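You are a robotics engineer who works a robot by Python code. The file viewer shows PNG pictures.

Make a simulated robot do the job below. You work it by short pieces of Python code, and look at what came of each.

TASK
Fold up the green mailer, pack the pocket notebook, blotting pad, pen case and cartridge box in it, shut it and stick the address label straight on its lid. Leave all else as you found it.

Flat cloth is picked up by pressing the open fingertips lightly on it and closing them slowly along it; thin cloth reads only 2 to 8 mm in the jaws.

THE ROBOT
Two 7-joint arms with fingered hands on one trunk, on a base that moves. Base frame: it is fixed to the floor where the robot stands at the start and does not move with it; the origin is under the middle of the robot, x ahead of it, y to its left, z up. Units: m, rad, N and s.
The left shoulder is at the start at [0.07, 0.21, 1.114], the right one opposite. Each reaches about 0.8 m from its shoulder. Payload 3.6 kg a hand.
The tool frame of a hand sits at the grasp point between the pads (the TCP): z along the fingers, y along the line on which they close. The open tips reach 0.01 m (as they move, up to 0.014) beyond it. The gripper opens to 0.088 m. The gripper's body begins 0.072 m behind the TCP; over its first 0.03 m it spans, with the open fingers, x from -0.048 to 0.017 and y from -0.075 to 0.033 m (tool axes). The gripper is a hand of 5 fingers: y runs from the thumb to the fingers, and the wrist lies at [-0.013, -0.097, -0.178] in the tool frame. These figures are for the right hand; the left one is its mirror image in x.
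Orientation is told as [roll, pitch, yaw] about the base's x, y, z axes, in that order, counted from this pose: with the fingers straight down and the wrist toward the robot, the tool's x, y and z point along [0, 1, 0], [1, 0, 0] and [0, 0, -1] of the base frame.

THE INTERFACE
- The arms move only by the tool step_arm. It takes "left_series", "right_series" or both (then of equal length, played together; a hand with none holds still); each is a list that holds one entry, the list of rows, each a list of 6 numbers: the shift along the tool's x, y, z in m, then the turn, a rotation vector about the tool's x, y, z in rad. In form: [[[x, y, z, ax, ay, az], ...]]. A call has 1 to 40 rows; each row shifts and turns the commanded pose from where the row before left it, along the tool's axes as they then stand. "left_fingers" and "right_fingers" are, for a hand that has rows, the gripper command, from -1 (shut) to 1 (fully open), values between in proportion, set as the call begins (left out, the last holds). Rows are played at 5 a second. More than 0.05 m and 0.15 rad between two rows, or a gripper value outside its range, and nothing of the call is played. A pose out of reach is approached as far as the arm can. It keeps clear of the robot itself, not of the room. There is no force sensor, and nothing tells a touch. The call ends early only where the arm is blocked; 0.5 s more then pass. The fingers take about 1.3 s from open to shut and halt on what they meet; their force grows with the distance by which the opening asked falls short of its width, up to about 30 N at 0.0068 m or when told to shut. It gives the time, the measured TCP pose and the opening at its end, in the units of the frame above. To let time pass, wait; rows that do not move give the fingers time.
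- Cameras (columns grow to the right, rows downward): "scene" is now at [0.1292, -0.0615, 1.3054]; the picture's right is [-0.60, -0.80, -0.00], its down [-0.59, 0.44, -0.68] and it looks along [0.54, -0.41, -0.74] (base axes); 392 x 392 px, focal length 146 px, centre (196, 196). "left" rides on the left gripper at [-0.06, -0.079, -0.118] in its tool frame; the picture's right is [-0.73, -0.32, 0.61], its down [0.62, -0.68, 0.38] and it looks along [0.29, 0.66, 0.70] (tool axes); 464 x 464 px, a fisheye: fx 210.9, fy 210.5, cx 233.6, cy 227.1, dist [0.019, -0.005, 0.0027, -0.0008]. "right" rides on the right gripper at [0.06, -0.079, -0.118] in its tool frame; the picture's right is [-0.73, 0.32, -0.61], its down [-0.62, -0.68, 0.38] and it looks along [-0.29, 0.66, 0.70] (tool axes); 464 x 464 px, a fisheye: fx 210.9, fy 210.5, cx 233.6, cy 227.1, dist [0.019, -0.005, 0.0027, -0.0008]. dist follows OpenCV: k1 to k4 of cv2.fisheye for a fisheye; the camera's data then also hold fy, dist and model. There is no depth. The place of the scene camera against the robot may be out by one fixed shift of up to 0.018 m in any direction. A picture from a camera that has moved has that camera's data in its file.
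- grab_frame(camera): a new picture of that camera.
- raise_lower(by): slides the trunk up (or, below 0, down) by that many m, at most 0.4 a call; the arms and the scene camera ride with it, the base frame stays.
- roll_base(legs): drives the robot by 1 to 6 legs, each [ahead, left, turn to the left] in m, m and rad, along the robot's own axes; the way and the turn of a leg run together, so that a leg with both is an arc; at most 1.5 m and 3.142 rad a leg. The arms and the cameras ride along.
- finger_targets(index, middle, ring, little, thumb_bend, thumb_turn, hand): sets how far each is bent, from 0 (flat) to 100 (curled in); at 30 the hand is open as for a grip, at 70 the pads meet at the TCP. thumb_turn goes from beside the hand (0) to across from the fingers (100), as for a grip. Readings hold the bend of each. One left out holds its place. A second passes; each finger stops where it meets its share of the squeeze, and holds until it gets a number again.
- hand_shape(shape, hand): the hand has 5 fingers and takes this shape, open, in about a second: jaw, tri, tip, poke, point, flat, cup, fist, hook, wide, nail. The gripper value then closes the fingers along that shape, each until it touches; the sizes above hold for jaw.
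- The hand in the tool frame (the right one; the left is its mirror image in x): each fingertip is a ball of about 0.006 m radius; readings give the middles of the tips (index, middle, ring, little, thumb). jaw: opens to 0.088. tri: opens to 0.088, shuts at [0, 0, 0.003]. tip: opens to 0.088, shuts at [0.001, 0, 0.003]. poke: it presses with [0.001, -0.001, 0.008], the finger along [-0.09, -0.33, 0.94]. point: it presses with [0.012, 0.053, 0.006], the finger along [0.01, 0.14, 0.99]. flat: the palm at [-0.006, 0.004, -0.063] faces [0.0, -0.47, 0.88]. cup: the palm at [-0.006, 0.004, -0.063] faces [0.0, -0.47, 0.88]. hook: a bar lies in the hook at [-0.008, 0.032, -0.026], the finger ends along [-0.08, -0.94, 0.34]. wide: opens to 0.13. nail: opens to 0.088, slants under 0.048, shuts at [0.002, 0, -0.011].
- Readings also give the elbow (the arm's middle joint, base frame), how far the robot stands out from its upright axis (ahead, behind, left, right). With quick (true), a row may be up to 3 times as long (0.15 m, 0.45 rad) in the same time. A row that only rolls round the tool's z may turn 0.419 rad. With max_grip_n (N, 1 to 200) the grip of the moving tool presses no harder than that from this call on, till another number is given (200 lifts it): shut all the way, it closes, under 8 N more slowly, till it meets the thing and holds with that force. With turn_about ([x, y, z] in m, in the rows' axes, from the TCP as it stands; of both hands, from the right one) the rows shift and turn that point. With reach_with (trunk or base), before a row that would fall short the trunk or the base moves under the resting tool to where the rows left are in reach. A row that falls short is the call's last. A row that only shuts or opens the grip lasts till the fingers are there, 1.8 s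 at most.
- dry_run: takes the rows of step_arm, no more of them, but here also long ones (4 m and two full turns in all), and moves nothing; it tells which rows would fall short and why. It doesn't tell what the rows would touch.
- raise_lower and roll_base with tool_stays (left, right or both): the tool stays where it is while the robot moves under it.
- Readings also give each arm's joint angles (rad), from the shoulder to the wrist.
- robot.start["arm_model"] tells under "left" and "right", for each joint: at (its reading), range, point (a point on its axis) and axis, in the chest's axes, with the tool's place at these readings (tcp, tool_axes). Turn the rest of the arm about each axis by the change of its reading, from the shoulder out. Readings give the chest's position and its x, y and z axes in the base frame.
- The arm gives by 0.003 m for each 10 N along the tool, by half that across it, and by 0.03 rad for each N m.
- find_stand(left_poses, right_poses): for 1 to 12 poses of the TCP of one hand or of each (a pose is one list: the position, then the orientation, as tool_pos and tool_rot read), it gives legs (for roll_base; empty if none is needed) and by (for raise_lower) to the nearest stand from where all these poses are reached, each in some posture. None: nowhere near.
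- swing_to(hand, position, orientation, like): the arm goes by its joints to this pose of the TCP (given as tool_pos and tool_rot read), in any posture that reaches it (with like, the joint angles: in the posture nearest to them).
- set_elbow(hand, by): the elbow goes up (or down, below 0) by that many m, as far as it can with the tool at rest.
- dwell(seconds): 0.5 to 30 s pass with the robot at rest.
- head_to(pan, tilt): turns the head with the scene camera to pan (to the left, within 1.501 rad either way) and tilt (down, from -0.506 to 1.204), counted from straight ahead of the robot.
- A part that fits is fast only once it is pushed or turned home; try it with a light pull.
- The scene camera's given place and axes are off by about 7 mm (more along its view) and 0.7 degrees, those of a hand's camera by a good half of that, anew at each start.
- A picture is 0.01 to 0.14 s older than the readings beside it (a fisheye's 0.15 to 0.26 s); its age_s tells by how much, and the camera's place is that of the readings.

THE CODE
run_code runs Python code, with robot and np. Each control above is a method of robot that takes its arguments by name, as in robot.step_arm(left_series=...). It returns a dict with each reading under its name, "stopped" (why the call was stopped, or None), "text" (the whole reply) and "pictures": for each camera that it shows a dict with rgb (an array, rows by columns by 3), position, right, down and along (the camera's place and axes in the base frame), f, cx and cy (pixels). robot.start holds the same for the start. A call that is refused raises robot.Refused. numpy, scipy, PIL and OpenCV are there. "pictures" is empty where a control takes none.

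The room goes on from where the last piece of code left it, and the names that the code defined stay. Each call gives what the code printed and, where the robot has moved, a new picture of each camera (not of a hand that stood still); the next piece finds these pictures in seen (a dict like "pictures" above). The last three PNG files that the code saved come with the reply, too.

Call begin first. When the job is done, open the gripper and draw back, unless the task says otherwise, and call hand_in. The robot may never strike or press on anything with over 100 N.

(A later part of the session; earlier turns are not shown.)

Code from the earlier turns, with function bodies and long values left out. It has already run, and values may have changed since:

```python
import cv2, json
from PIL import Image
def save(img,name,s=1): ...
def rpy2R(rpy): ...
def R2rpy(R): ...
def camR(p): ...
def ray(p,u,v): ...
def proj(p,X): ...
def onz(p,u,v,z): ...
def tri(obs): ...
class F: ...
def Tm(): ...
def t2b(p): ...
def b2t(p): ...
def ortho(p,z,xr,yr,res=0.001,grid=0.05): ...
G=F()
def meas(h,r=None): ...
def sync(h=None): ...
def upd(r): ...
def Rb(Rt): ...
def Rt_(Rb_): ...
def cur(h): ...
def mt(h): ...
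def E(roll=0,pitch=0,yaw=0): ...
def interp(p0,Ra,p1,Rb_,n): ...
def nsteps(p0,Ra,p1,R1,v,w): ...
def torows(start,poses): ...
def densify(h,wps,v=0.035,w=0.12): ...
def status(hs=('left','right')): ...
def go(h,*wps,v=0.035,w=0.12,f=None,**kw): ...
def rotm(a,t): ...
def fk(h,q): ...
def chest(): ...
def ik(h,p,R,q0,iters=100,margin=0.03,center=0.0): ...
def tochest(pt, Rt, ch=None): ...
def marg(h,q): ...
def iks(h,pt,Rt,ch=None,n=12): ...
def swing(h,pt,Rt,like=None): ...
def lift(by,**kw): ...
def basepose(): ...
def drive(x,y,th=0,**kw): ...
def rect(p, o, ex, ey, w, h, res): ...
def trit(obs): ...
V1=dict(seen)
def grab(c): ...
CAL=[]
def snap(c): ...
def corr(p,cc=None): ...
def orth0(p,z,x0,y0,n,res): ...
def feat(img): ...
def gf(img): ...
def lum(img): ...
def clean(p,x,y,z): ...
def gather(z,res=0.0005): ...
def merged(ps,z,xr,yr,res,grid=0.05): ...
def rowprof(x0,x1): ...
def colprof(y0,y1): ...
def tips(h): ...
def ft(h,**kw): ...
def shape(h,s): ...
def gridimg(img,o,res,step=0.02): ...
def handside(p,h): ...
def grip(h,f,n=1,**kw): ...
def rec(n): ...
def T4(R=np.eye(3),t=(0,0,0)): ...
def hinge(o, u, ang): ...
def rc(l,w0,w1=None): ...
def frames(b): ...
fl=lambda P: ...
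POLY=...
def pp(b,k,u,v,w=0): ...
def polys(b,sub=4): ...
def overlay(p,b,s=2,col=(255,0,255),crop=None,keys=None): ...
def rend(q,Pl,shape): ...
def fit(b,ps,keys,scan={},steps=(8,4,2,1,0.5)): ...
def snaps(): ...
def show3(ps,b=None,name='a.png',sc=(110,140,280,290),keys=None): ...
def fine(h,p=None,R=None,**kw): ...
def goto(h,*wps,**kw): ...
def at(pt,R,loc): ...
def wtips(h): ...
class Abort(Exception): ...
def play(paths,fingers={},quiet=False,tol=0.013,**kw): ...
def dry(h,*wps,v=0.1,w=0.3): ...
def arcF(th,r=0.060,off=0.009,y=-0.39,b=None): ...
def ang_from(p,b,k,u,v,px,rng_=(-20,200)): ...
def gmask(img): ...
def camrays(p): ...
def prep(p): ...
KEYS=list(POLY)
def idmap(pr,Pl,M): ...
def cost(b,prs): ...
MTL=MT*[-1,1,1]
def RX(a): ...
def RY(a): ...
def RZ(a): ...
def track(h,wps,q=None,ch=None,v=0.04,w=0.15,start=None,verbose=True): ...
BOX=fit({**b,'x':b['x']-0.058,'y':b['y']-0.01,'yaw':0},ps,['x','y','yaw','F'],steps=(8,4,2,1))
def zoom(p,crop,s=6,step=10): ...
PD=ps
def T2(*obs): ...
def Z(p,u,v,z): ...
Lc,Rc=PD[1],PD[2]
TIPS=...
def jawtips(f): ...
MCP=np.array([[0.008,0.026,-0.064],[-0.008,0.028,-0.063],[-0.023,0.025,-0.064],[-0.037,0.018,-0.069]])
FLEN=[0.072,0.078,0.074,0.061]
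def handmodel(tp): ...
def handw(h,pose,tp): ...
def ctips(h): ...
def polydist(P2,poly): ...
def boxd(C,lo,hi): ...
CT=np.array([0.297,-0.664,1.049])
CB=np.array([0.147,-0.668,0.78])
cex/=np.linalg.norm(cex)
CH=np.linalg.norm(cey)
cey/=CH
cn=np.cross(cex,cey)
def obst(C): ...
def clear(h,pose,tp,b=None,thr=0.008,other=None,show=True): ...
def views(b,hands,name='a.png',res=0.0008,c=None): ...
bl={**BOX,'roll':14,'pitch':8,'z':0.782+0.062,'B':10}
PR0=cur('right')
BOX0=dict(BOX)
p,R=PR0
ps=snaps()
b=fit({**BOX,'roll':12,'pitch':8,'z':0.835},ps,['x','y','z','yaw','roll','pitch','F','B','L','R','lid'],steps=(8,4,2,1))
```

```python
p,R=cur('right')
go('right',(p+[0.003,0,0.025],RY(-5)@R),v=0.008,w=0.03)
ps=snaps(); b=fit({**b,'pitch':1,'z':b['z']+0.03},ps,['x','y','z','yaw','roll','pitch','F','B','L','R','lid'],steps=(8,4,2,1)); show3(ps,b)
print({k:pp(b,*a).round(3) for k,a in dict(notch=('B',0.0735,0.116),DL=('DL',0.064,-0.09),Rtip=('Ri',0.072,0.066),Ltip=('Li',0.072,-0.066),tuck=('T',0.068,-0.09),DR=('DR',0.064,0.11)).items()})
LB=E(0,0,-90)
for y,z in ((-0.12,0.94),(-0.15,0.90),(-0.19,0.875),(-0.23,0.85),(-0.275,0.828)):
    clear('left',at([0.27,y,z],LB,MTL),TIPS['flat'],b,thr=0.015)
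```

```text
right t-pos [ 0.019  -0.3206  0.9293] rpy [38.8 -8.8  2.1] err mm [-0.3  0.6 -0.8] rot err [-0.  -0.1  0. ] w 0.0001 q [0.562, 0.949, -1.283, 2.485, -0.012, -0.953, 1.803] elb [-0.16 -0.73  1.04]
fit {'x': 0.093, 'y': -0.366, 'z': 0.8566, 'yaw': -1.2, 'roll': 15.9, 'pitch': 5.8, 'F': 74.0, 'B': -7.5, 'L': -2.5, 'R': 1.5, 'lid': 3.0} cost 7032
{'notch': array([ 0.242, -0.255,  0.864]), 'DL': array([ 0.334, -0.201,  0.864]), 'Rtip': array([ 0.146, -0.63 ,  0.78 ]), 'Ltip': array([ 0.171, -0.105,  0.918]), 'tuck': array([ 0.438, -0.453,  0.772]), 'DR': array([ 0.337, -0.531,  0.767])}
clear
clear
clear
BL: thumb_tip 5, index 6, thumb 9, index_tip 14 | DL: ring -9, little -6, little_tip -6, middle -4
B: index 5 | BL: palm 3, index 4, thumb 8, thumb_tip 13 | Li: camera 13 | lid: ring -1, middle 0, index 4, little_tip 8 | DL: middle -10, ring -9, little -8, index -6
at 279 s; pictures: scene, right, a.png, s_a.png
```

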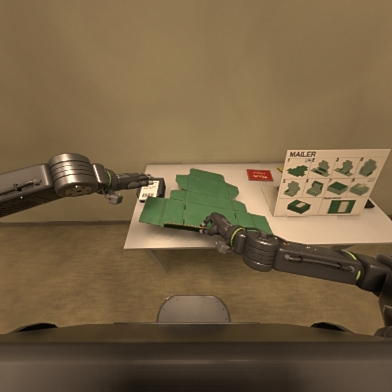

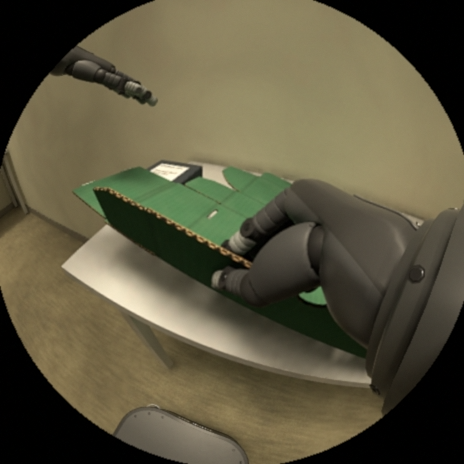

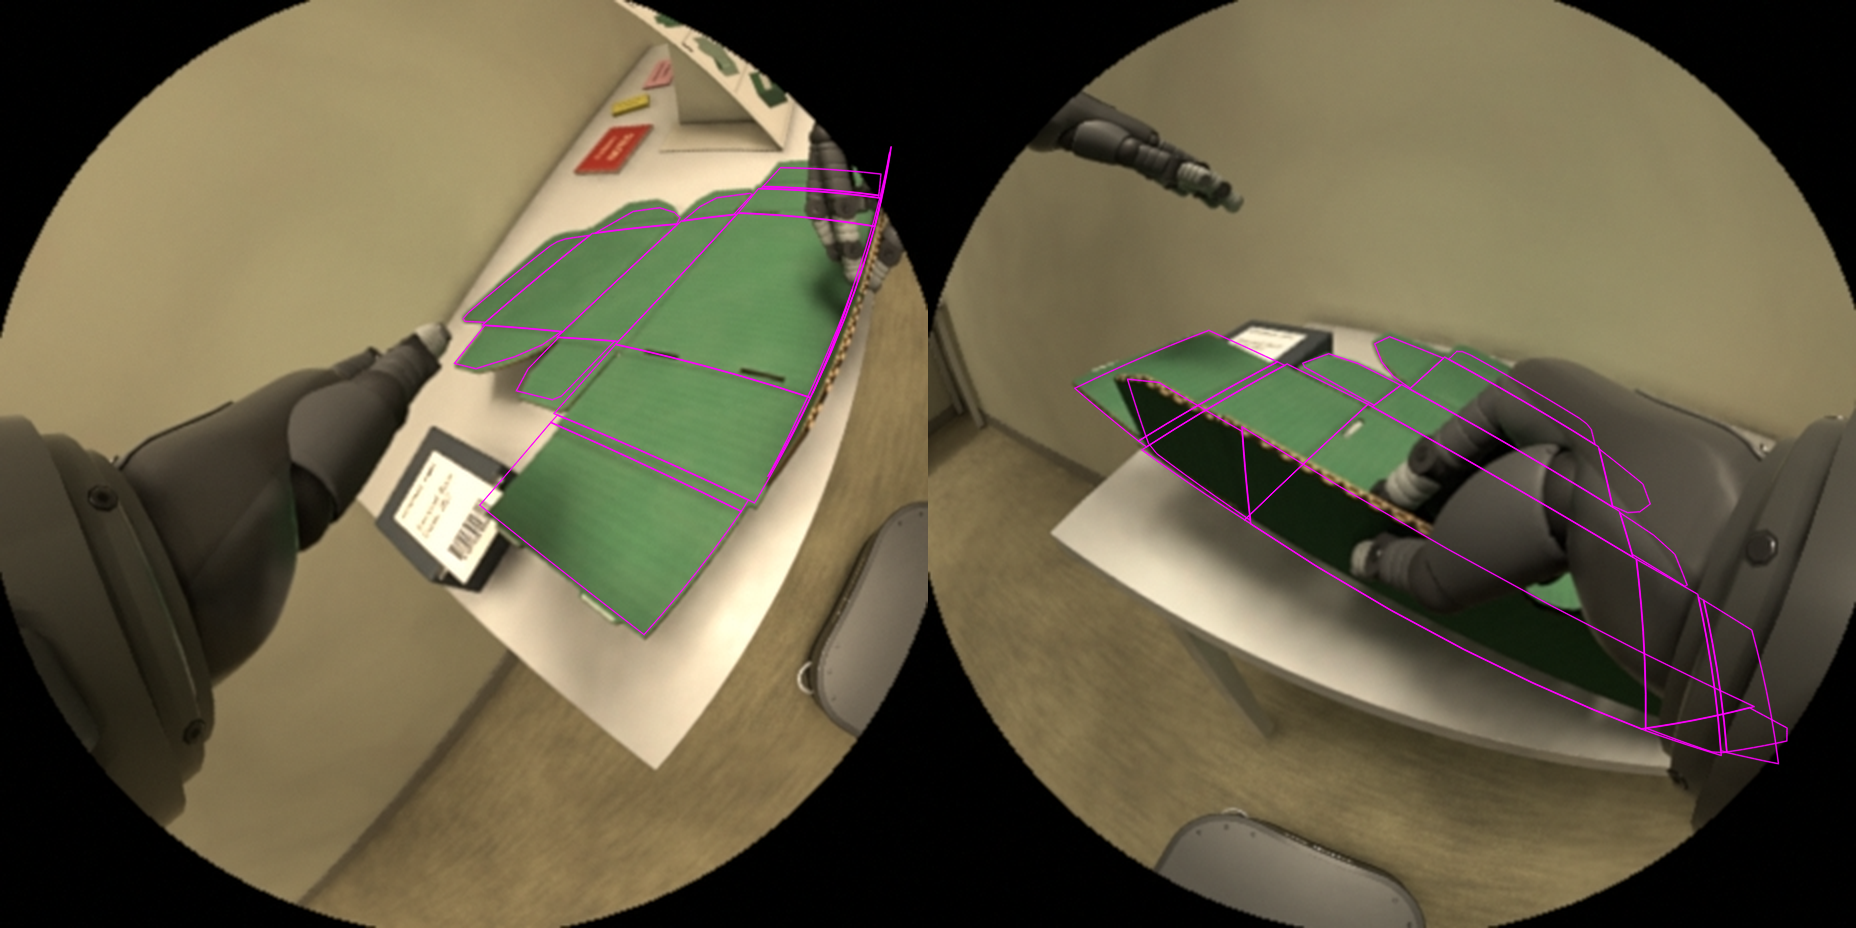

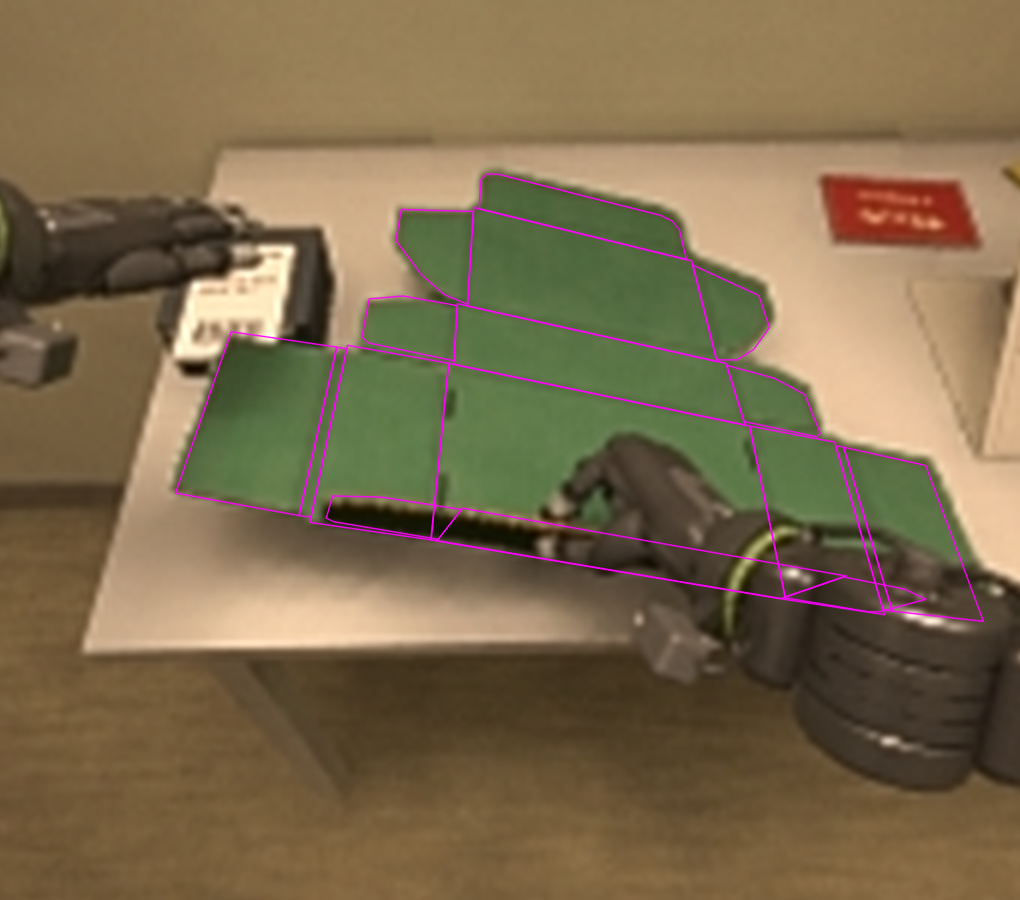

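```python
LB=E(0,8,-90)
path=[(-0.17,0.96),(-0.172,0.90),(-0.182,0.852),(-0.21,0.838),(-0.275,0.828)]
for y,z in path: clear('left',at([0.275,y,z],LB,MTL),TIPS['flat'],b,thr=0.015)
ok=dry('left',*[at([0.275,y,z],LB,MTL) for y,z in path])
if ok:
    goto('left',at([0.275,-0.17,0.96],LB,MTL))
    goto('left',at([0.275,-0.172,0.90],LB,MTL),v=0.015)
    go('left',at([0.275,-0.182,0.852],LB,MTL),v=0.01)
    print(wtips('left'))
    ps=snaps(); b=fit(b,ps,['x','y','z','yaw','roll','pitch','F','B','L','R','lid'],steps=(4,2,1)); show3(ps,b)
    print({k:pp(b,*a).round(3) for k,a in dict(notch=('B',0.0735,0.116),DL=('DL',0.064,-0.09)).items()})
```

```text
clear
clear
clear
disp: thumb 10 | DL: ring 6, little 10, little_tip 11, middle 13
B: index 7, thumb_tip 12 | BL: thumb -1, thumb_tip 5, index 8, palm 10 | lid: ring -5, middle -4, index -1, little_tip 4 | DL: middle -9, index -9, ring -9, little -8
8 rows: ['every row is in reach']
left t-pos [ 0.267  -0.0803  0.9581] rpy [ -0.1   8.2 -90.1] err mm [-0.  -1.4  2. ] rot err [ 0.2  0.1 -0.1] w 0.0807 q [1.407, 0.579, -1.449, 0.944, 1.922, -1.349, -1.279] elb [-0.01  0.07  1.17]
left t-pos [ 0.2687 -0.0799  0.8973] rpy [  0.1   7.6 -90. ] err mm [1.7 1.  1.2] rot err [-0.4 -0.1  0. ] w 0.0807 q [1.339, 0.534, -1.522, 0.845, 1.977, -1.255, -1.388] elb [-0.01  0.05  1.15]
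left t-pos [ 0.2693 -0.0906  0.8491] rpy [  0.    7.6 -90. ] err mm [2.3 0.3 1. ] rot err [-0.4 -0.   0. ] w 0.0807 q [1.251, 0.449, -1.499, 0.709, 1.963, -1.21, -1.468] elb [0.   0.03 1.12]
[[ 0.2602 -0.1733  0.8586]
 [ 0.2784 -0.1807  0.8532]
 [ 0.2985 -0.1747  0.8581]
 [ 0.316  -0.1586  0.8709]
 [ 0.2361 -0.1431  0.8828]]
fit {'x': 0.0936, 'y': -0.3654, 'z': 0.8596, 'yaw': -1.2, 'roll': 14.7, 'pitch': 7.9, 'F': 69.0, 'B': -5.5, 'L': -2.5, 'R': 0.5, 'lid': 3.0} cost 5646
{'notch': array([ 0.243, -0.255,  0.862]), 'DL': array([ 0.335, -0.201,  0.86 ])}
at 287 s; pictures: scene, left, a.png, s_a.png
```

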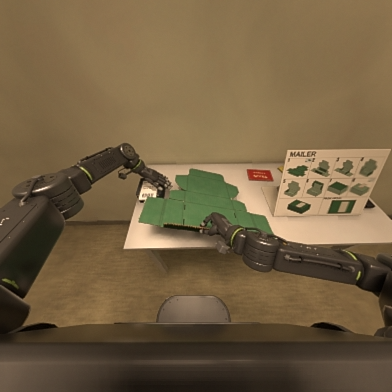

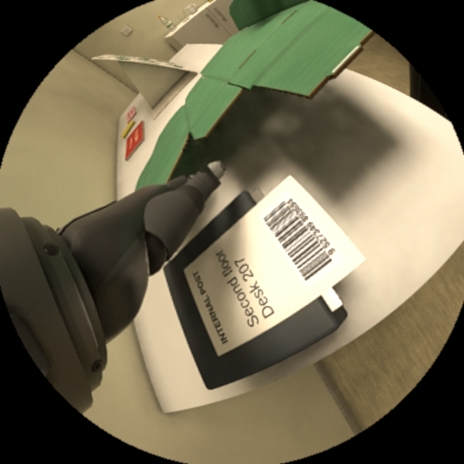

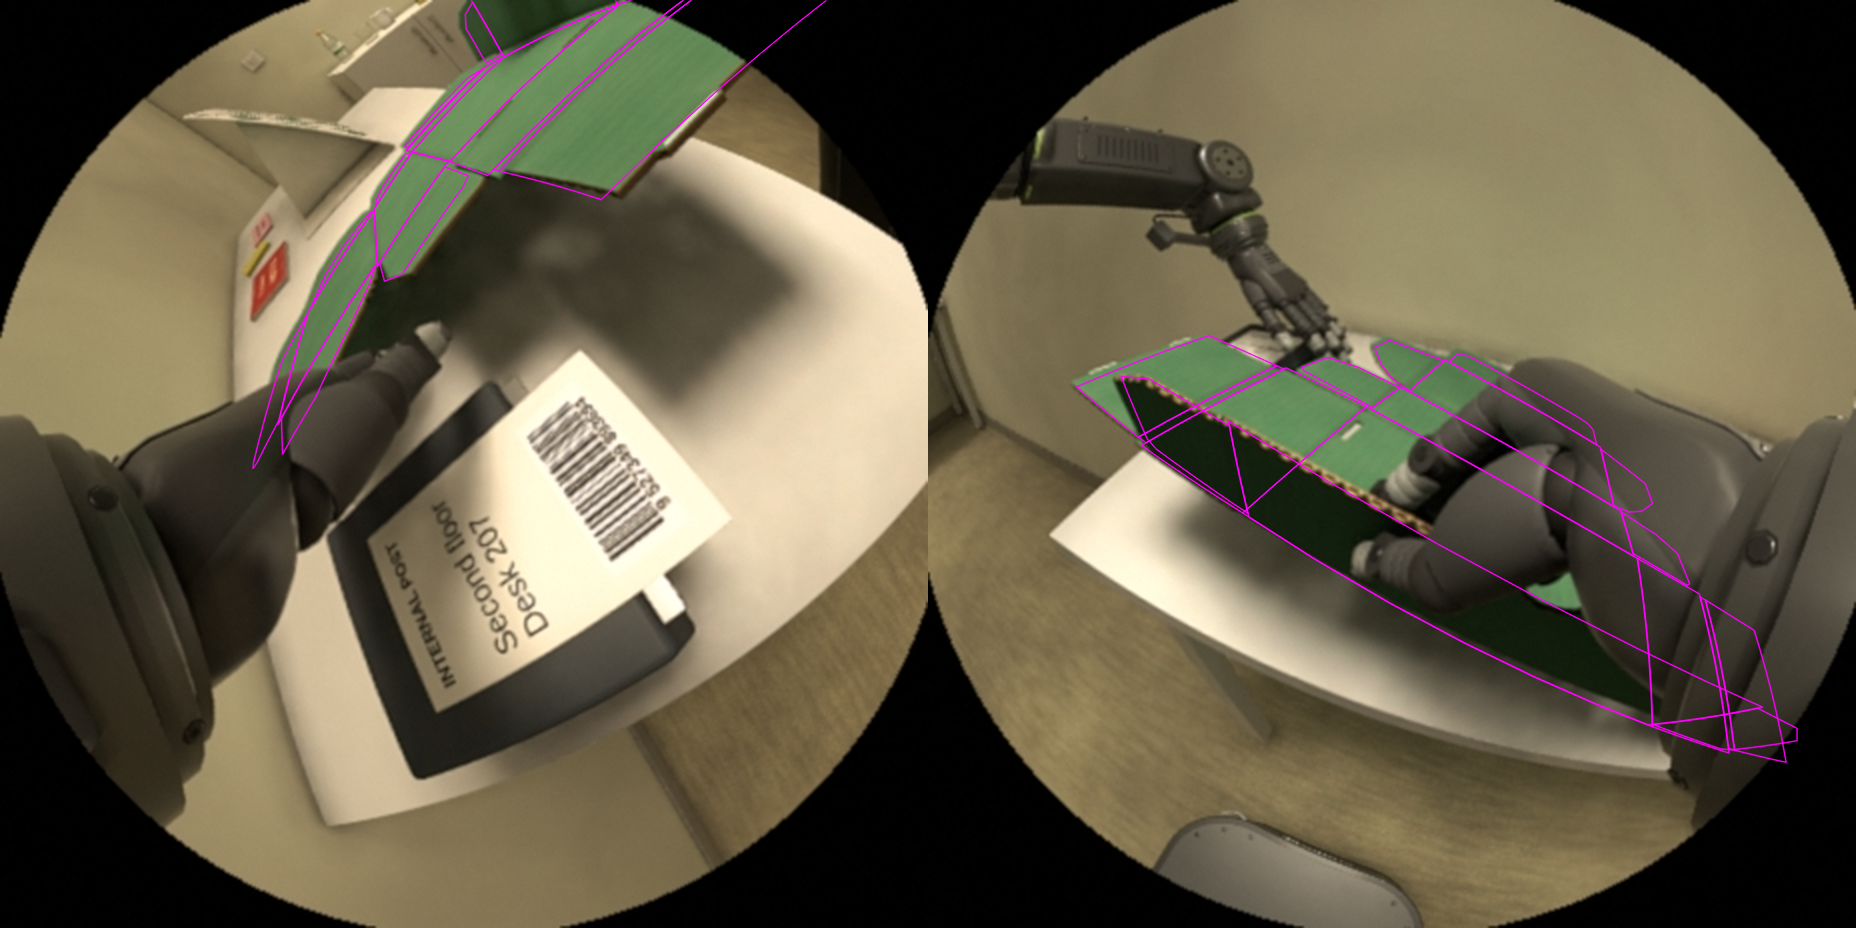

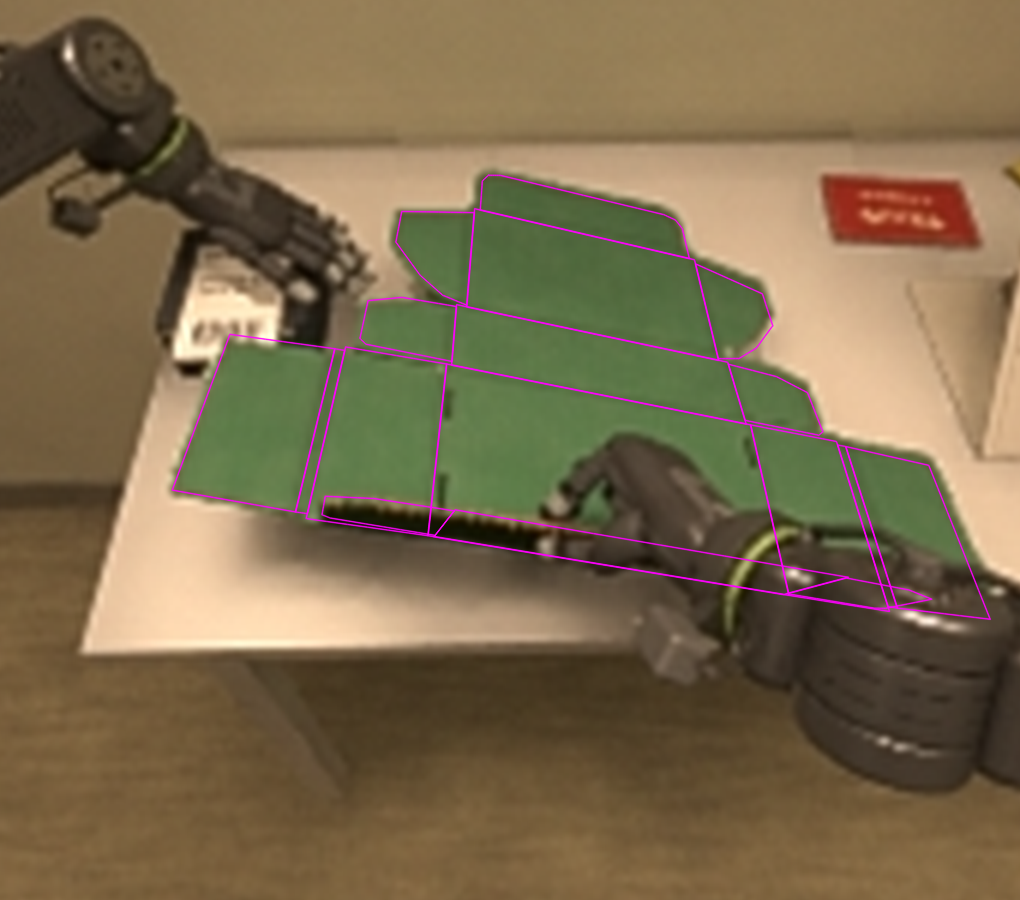

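```python
p,R=cur('right')
go('right',(p+[0.0,-0.006,0.022],RX(5)@R),v=0.008,w=0.03)
LB0=E(0,2,-90)
go('left',at([0.275,-0.21,0.838],LB,MTL),at([0.272,-0.25,0.832],E(0,4,-90),MTL),at([0.272,-0.285,0.832],LB0,MTL),v=0.008)
print(wtips('left'),G.r['left_bend'])
ps=snaps(); b=fit({**b,'roll':19,'z':b['z']+0.018},ps,['x','y','z','yaw','roll','pitch','F','B','L','R','lid','DL'],steps=(8,4,2,1)); show3(ps,b)
```

```text
right t-pos [ 0.0207 -0.3266  0.951 ] rpy [43.8 -9.2  1.1] err mm [ 1.4  0.7 -1.1] rot err [-0.1 -0.3 -0.2] w 0.0001 q [0.55, 1.012, -1.229, 2.517, 0.007, -0.862, 1.862] elb [-0.17 -0.75  1.05]
left t-pos [ 0.2651 -0.1951  0.8196] rpy [  0.2   1.8 -90. ] err mm [ 1.1 -0.3  1. ] rot err [-0.2 -0.2 -0. ] w 0.0807 q [1.192, 0.272, -1.496, 0.646, 2.014, -1.089, -1.436] elb [ 0.01 -0.02  1.1 ]
[[ 0.2558 -0.2765  0.8373]
 [ 0.274  -0.2843  0.8328]
 [ 0.2941 -0.2779  0.8372]
 [ 0.3117 -0.2606  0.8484]
 [ 0.2318 -0.2439  0.8583]] [0.0, 0.0, 0.0, 0.0, 70.0, 0.0]
fit {'x': 0.0942, 'y': -0.369, 'z': 0.88, 'yaw': -3.6, 'roll': 17.2, 'pitch': 8.2, 'F': 68.0, 'B': -5.5, 'L': -0.5, 'R': 0.5, 'lid': 1.0, 'DL': 4.0} cost 4882
at 291 s; pictures: scene, right, left, a.png, s_a.png
```

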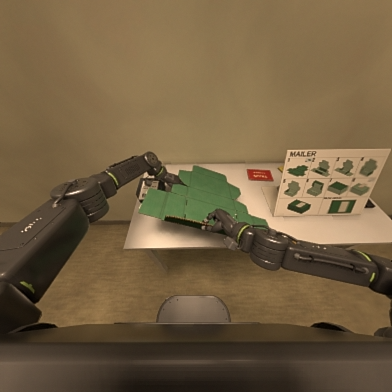

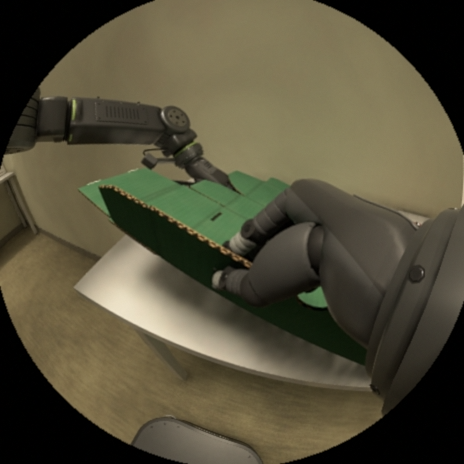

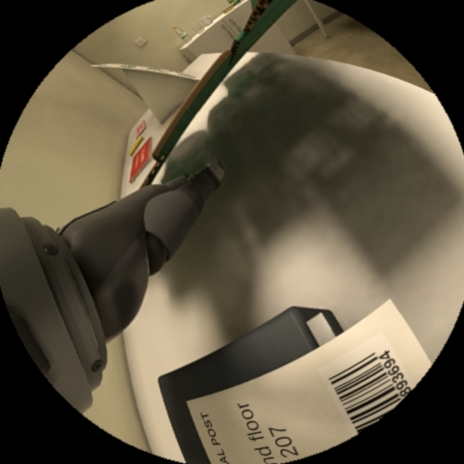

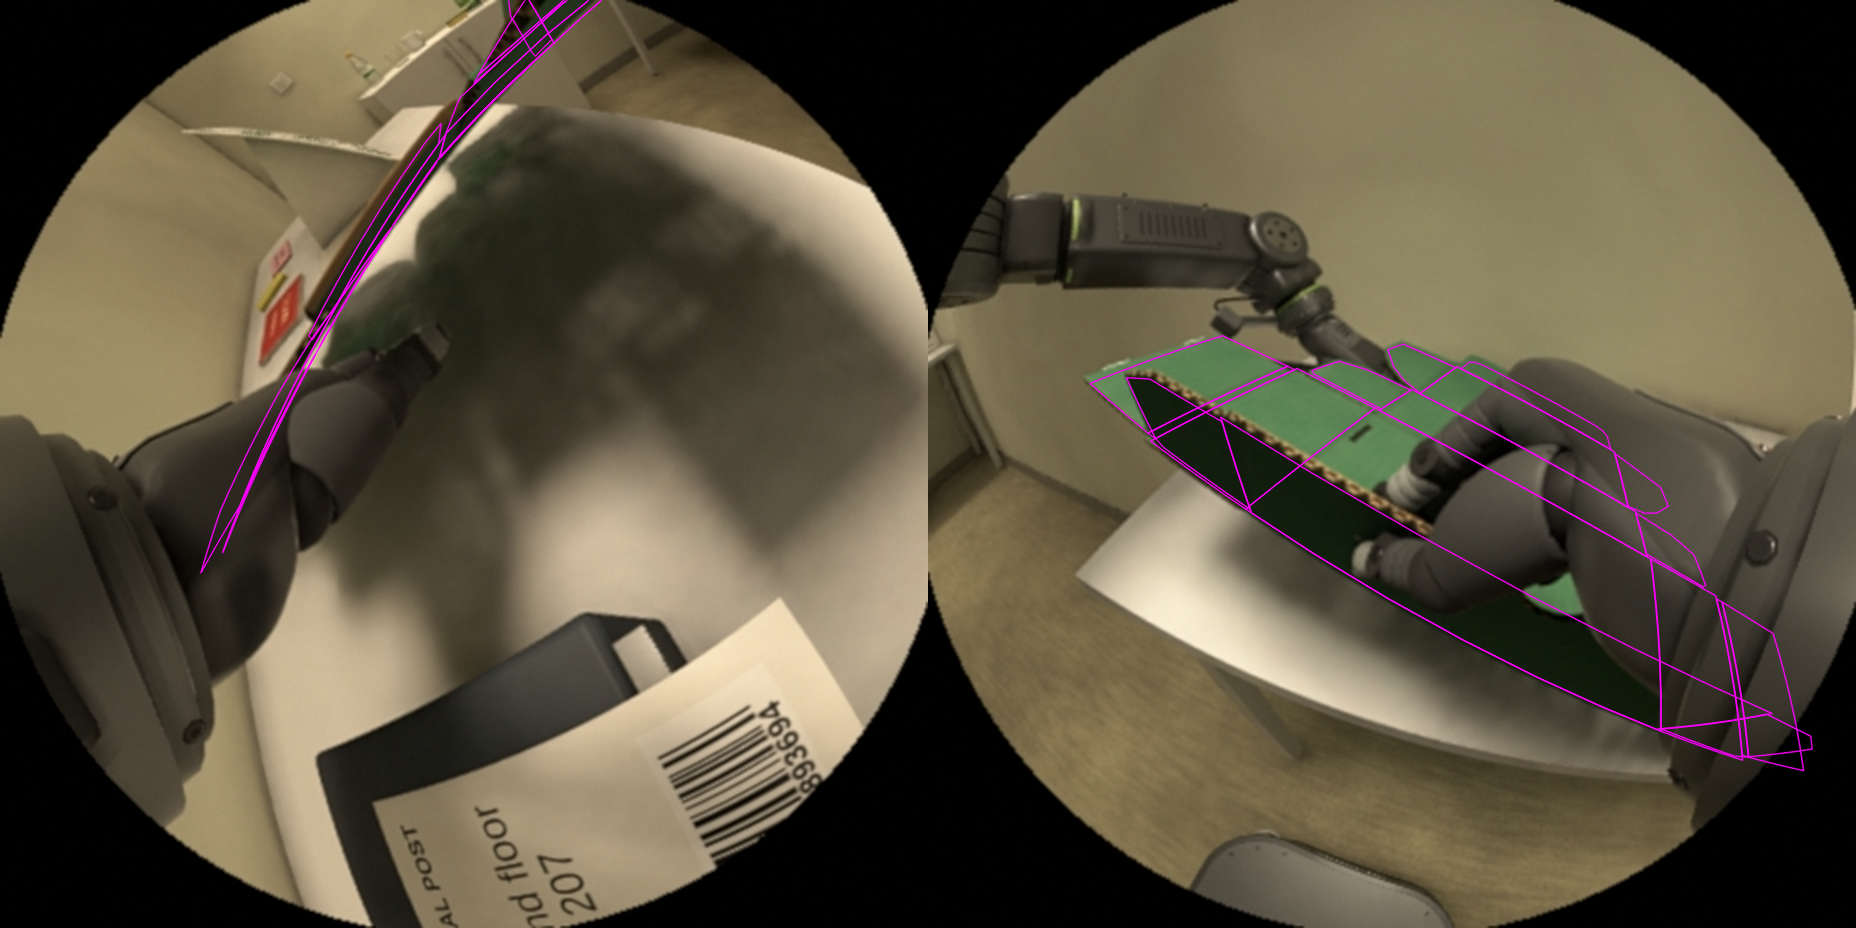

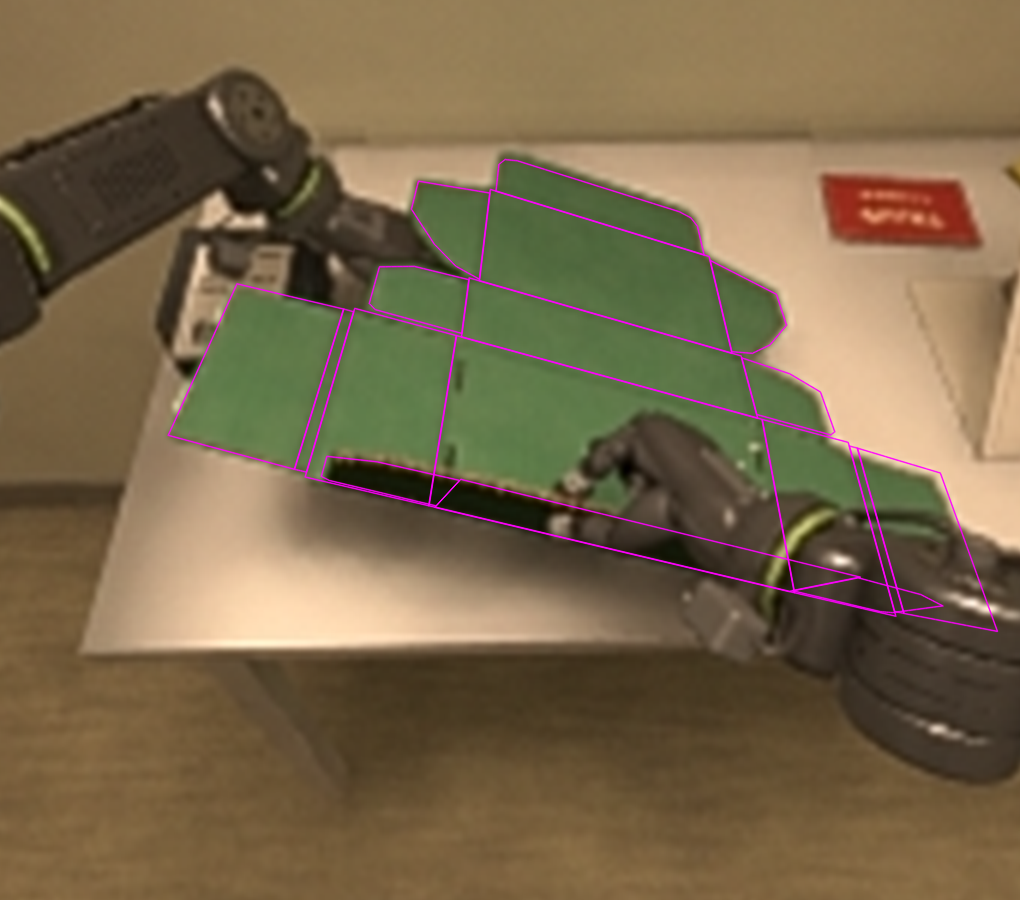

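```python
p,R=PR0
pl=densify('left',[at([0.272,-0.297,0.812],LB0,MTL)],0.003,0.03)
pr=densify('right',[(p+[0.006,0,0.004],RY(-3)@R)],0.006,0.03)
play({'left':pl,'right':pr})
ps=snaps(); b=fit({**BOX0,'x':0.1,'pitch':-8,'z':0.795,'B':10,'DL':15},ps,['x','y','z','yaw','roll','pitch','F','B','L','R','lid','DL','BL'],steps=(8,4,2,1)); show3(ps,b)
```

```text
left t-pos [ 0.267  -0.2066  0.7993] rpy [  0.2   1.8 -90. ] err mm [3.  0.2 0.7] rot err [-0.2 -0.2 -0. ] w 0.0807 q [1.159, 0.175, -1.475, 0.485, 2.016, -1.094, -1.517] elb [ 0.01 -0.05  1.09]
right t-pos [ 0.0208 -0.3097  0.8346] rpy [ 25.8 -10.5   2.7] err mm [ 1.5 -0.4  0.5] rot err [ 0.1 -0.3 -0.1] w 0.0001 q [0.469, 0.763, -1.398, 2.258, -0.239, -1.068, 1.71] elb [-0.16 -0.69  1.  ]
fit {'x': 0.0904, 'y': -0.3738, 'z': 0.8028, 'yaw': -7.8, 'roll': 3.3, 'pitch': -9.8, 'F': 80.0, 'B': 10.0, 'L': 7.5, 'R': -0.5, 'lid': 0.0, 'DL': 8.0, 'BL': 18.0} cost 7843
at 297 s; pictures: scene, right, left, a.png, s_a.png
```

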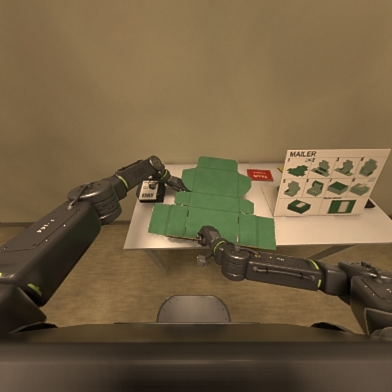

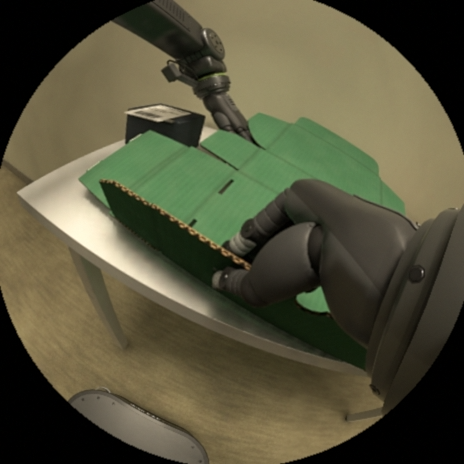

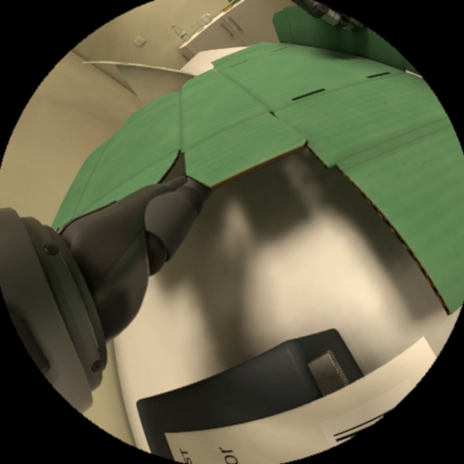

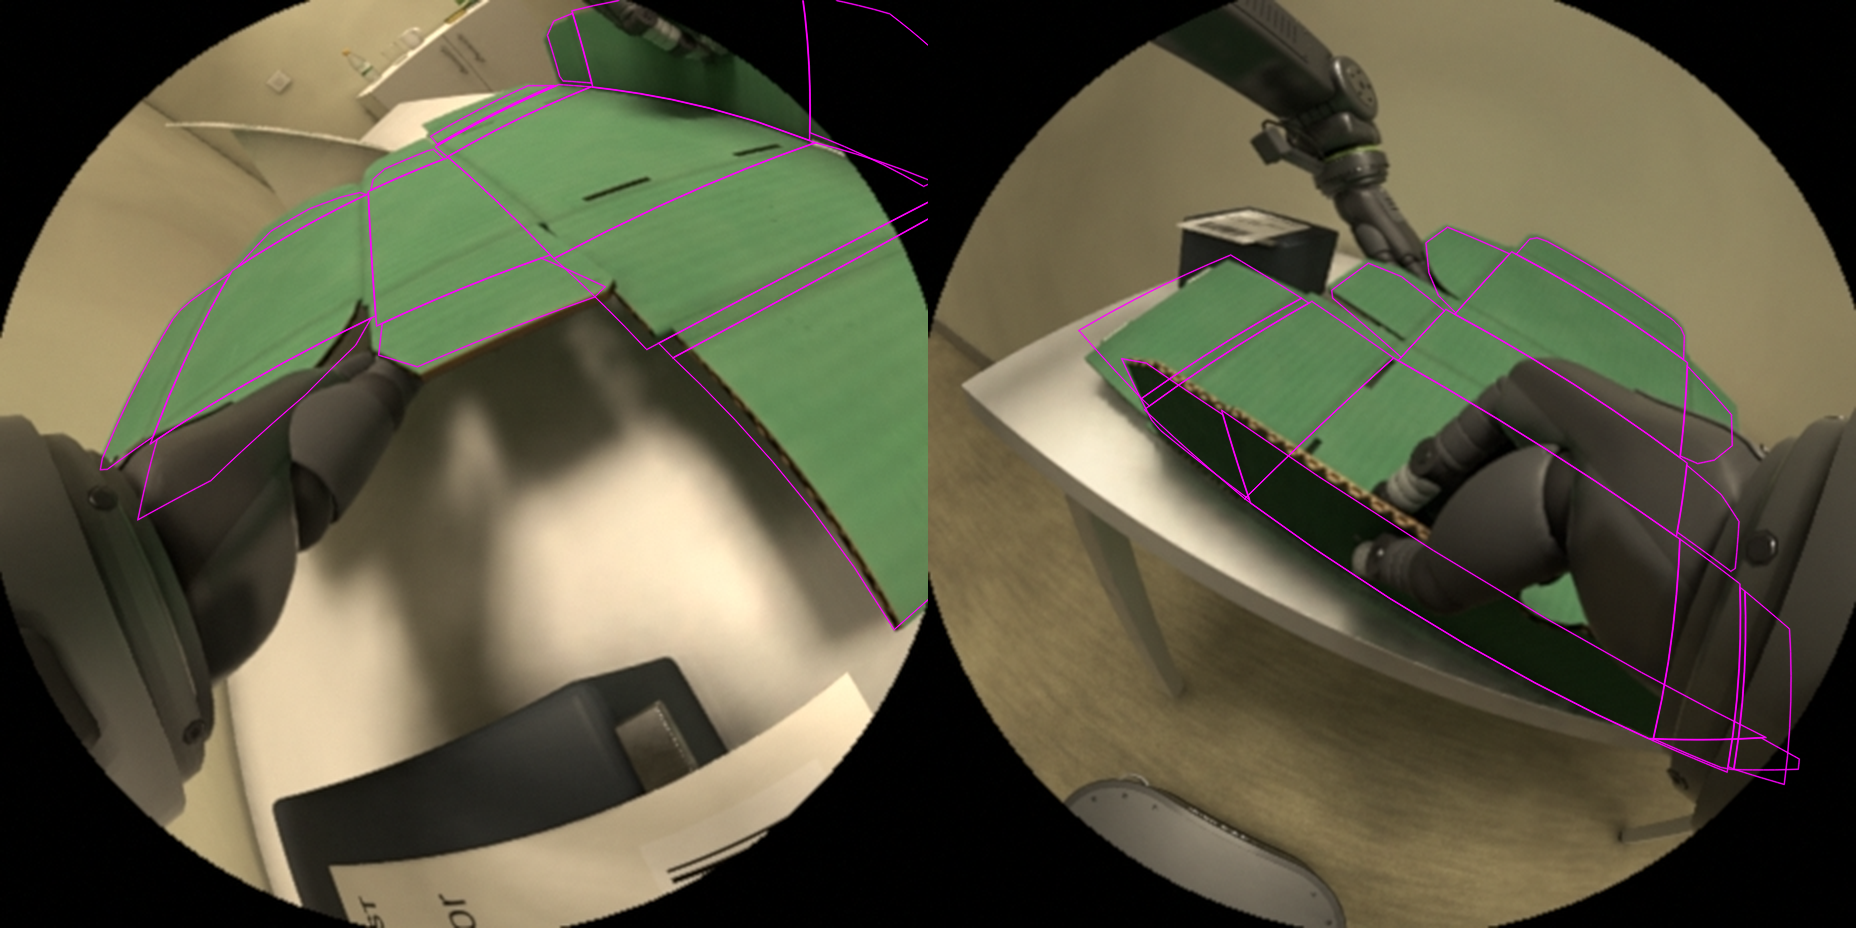

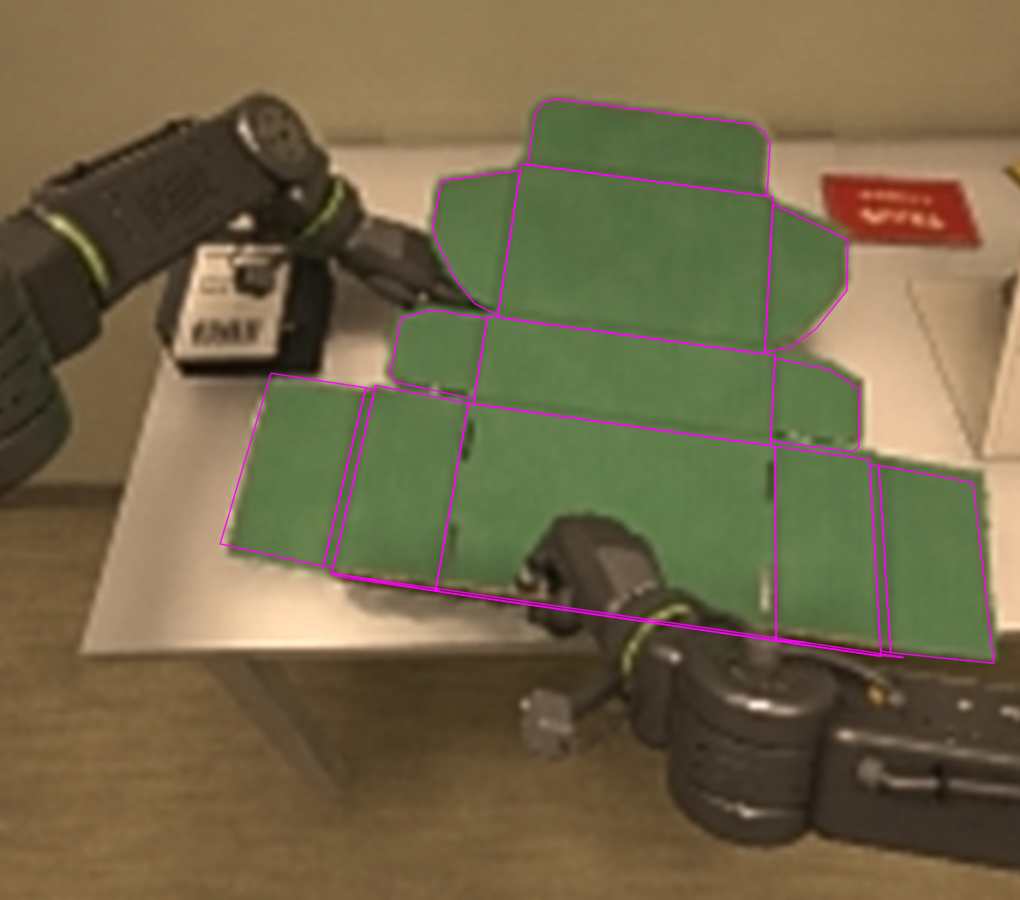

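```python
p,R=cur('right')
go('right',(p+[0.008,0.006,0.0],RZ(9)@R),v=0.004,w=0.025)
ps=snaps(); b=fit({**b,'yaw':-2,'x':0.105,'y':-0.36,'pitch':-14,'z':0.803,'L':0,'BL':5,'B':3},ps,['x','y','z','yaw','roll','pitch','F','B','L','R','lid','DL','BL'],steps=(8,4,2,1)); show3(ps,b)
print(wtips('left'))
```

```text
right t-pos [ 0.0276 -0.3047  0.8343] rpy [ 25.8 -10.4  11.2] err mm [ 0.3 -1.5  0.2] rot err [ 0.2 -0.2 -0.7] w 0.0001 q [0.55, 0.791, -1.419, 2.217, -0.115, -0.904, 1.611] elb [-0.15 -0.7   1.01]
fit {'x': 0.0966, 'y': -0.3738, 'z': 0.809, 'yaw': -7.1, 'roll': 3.3, 'pitch': -15.2, 'F': 87.0, 'B': 3.0, 'L': 0.0, 'R': -0.5, 'lid': 0.0, 'DL': 1.0, 'BL': 13.0} cost 8793
[[ 0.2578 -0.2875  0.8176]
 [ 0.276  -0.2954  0.813 ]
 [ 0.2945 -0.2885  0.8165]
 [ 0.3137 -0.2715  0.8285]
 [ 0.232  -0.2538  0.8381]]
at 299 s; pictures: scene, right, a.png, s_a.png
```

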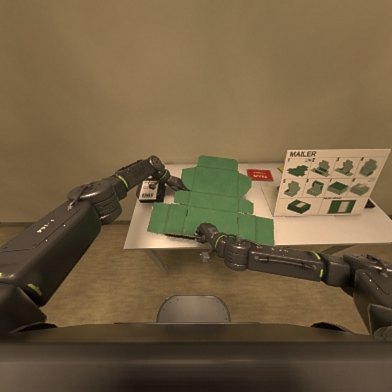

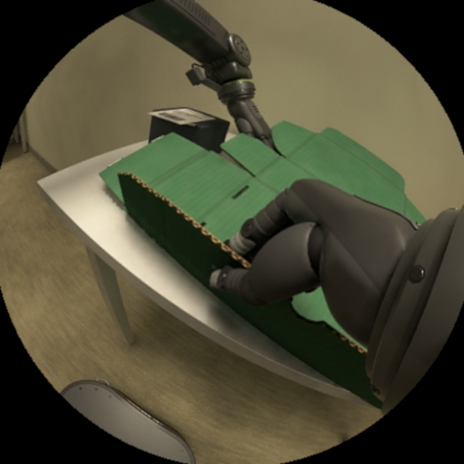

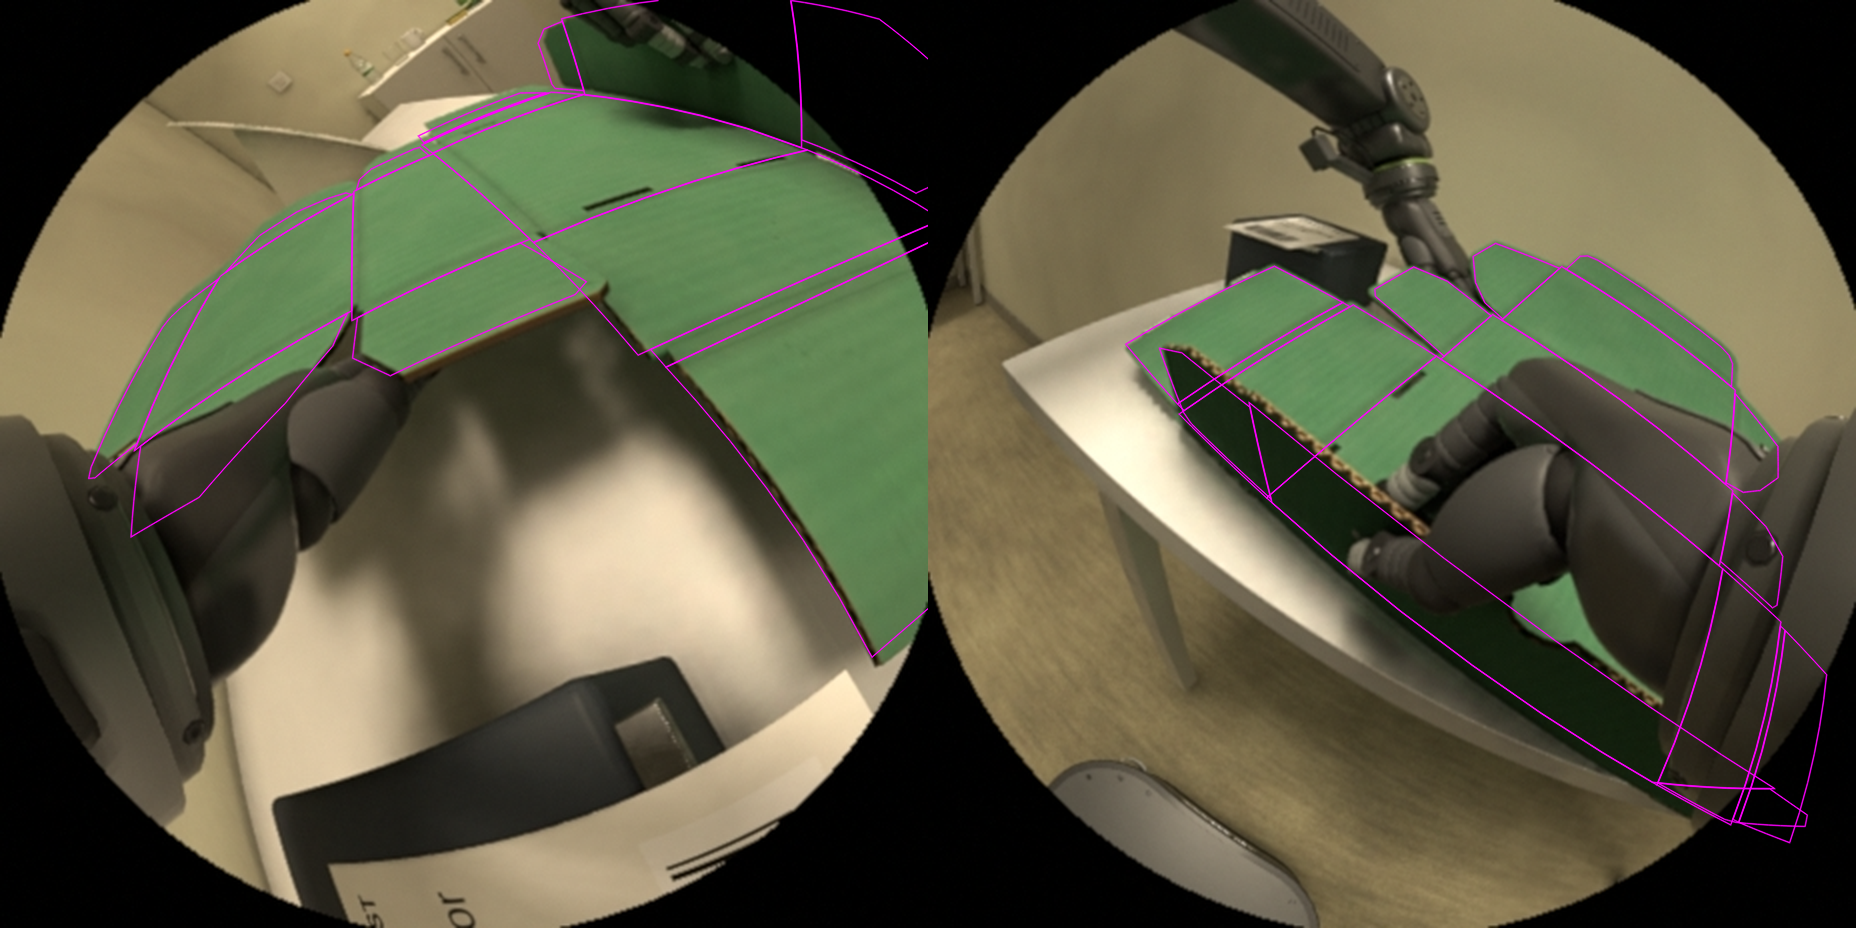

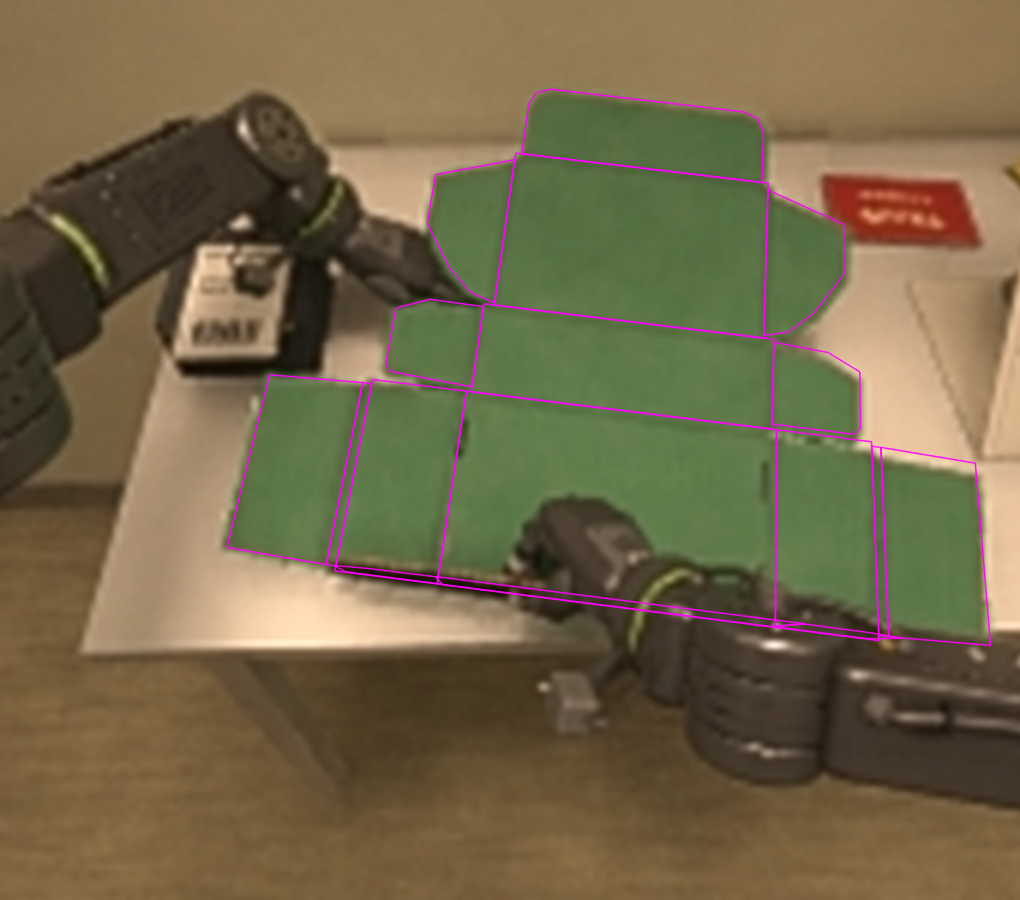

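```python
tl=at([0.272,-0.275,0.815],LB0,MTL); clear('left',tl,TIPS['flat'],None,thr=0.03)
p,R=cur('right')
play({'left':densify('left',[tl],0.003,0.03),'right':densify('right',[(p+[0.0,-0.006,0.0],RZ(-3)@R)],0.001,0.01)})
ps=snaps(); b=fit({**b,'yaw':-2,'y':-0.37},ps,['x','y','z','yaw','roll','pitch','F','B','lid','DL','BL'],steps=(8,4,2,1)); show3(ps,b)
print(wtips('left'),pp(b,'B',0.0735,0.116),pp(b,'F',0,0.116),pp(b,'F',0,-0.116))
```

```text
table: middle_tip 28 | disp: thumb 25, palm 29
left t-pos [ 0.264  -0.1842  0.8032] rpy [  0.3   1.7 -90. ] err mm [-0.   0.6  1.6] rot err [-0.3 -0.3  0. ] w 0.0807 q [1.159, 0.244, -1.463, 0.553, 2.007, -1.107, -1.513] elb [ 0.   -0.03  1.09]
right t-pos [ 0.0271 -0.3103  0.8347] rpy [ 25.8 -10.3   8.5] err mm [-0.2 -1.   0.6] rot err [ 0.2 -0.1 -0.3] w 0.0001 q [0.541, 0.799, -1.421, 2.229, -0.148, -0.941, 1.656] elb [-0.15 -0.7   1.01]
fit {'x': 0.1032, 'y': -0.3694, 'z': 0.8078, 'yaw': -2.6, 'roll': 3.3, 'pitch': -16.4, 'F': 87.0, 'B': 3.0, 'lid': 0.0, 'DL': -1.0, 'BL': 9.0} cost 7728
[[ 0.2547 -0.2656  0.821 ]
 [ 0.273  -0.2734  0.8165]
 [ 0.2914 -0.2666  0.82  ]
 [ 0.3106 -0.2496  0.8321]
 [ 0.2311 -0.2339  0.8406]] [ 0.2453 -0.2601  0.8591] [ 0.0304 -0.482   0.7809] [ 0.0371 -0.2505  0.7937]
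at 301 s; pictures: scene, right, left, a.png, s_a.png
```

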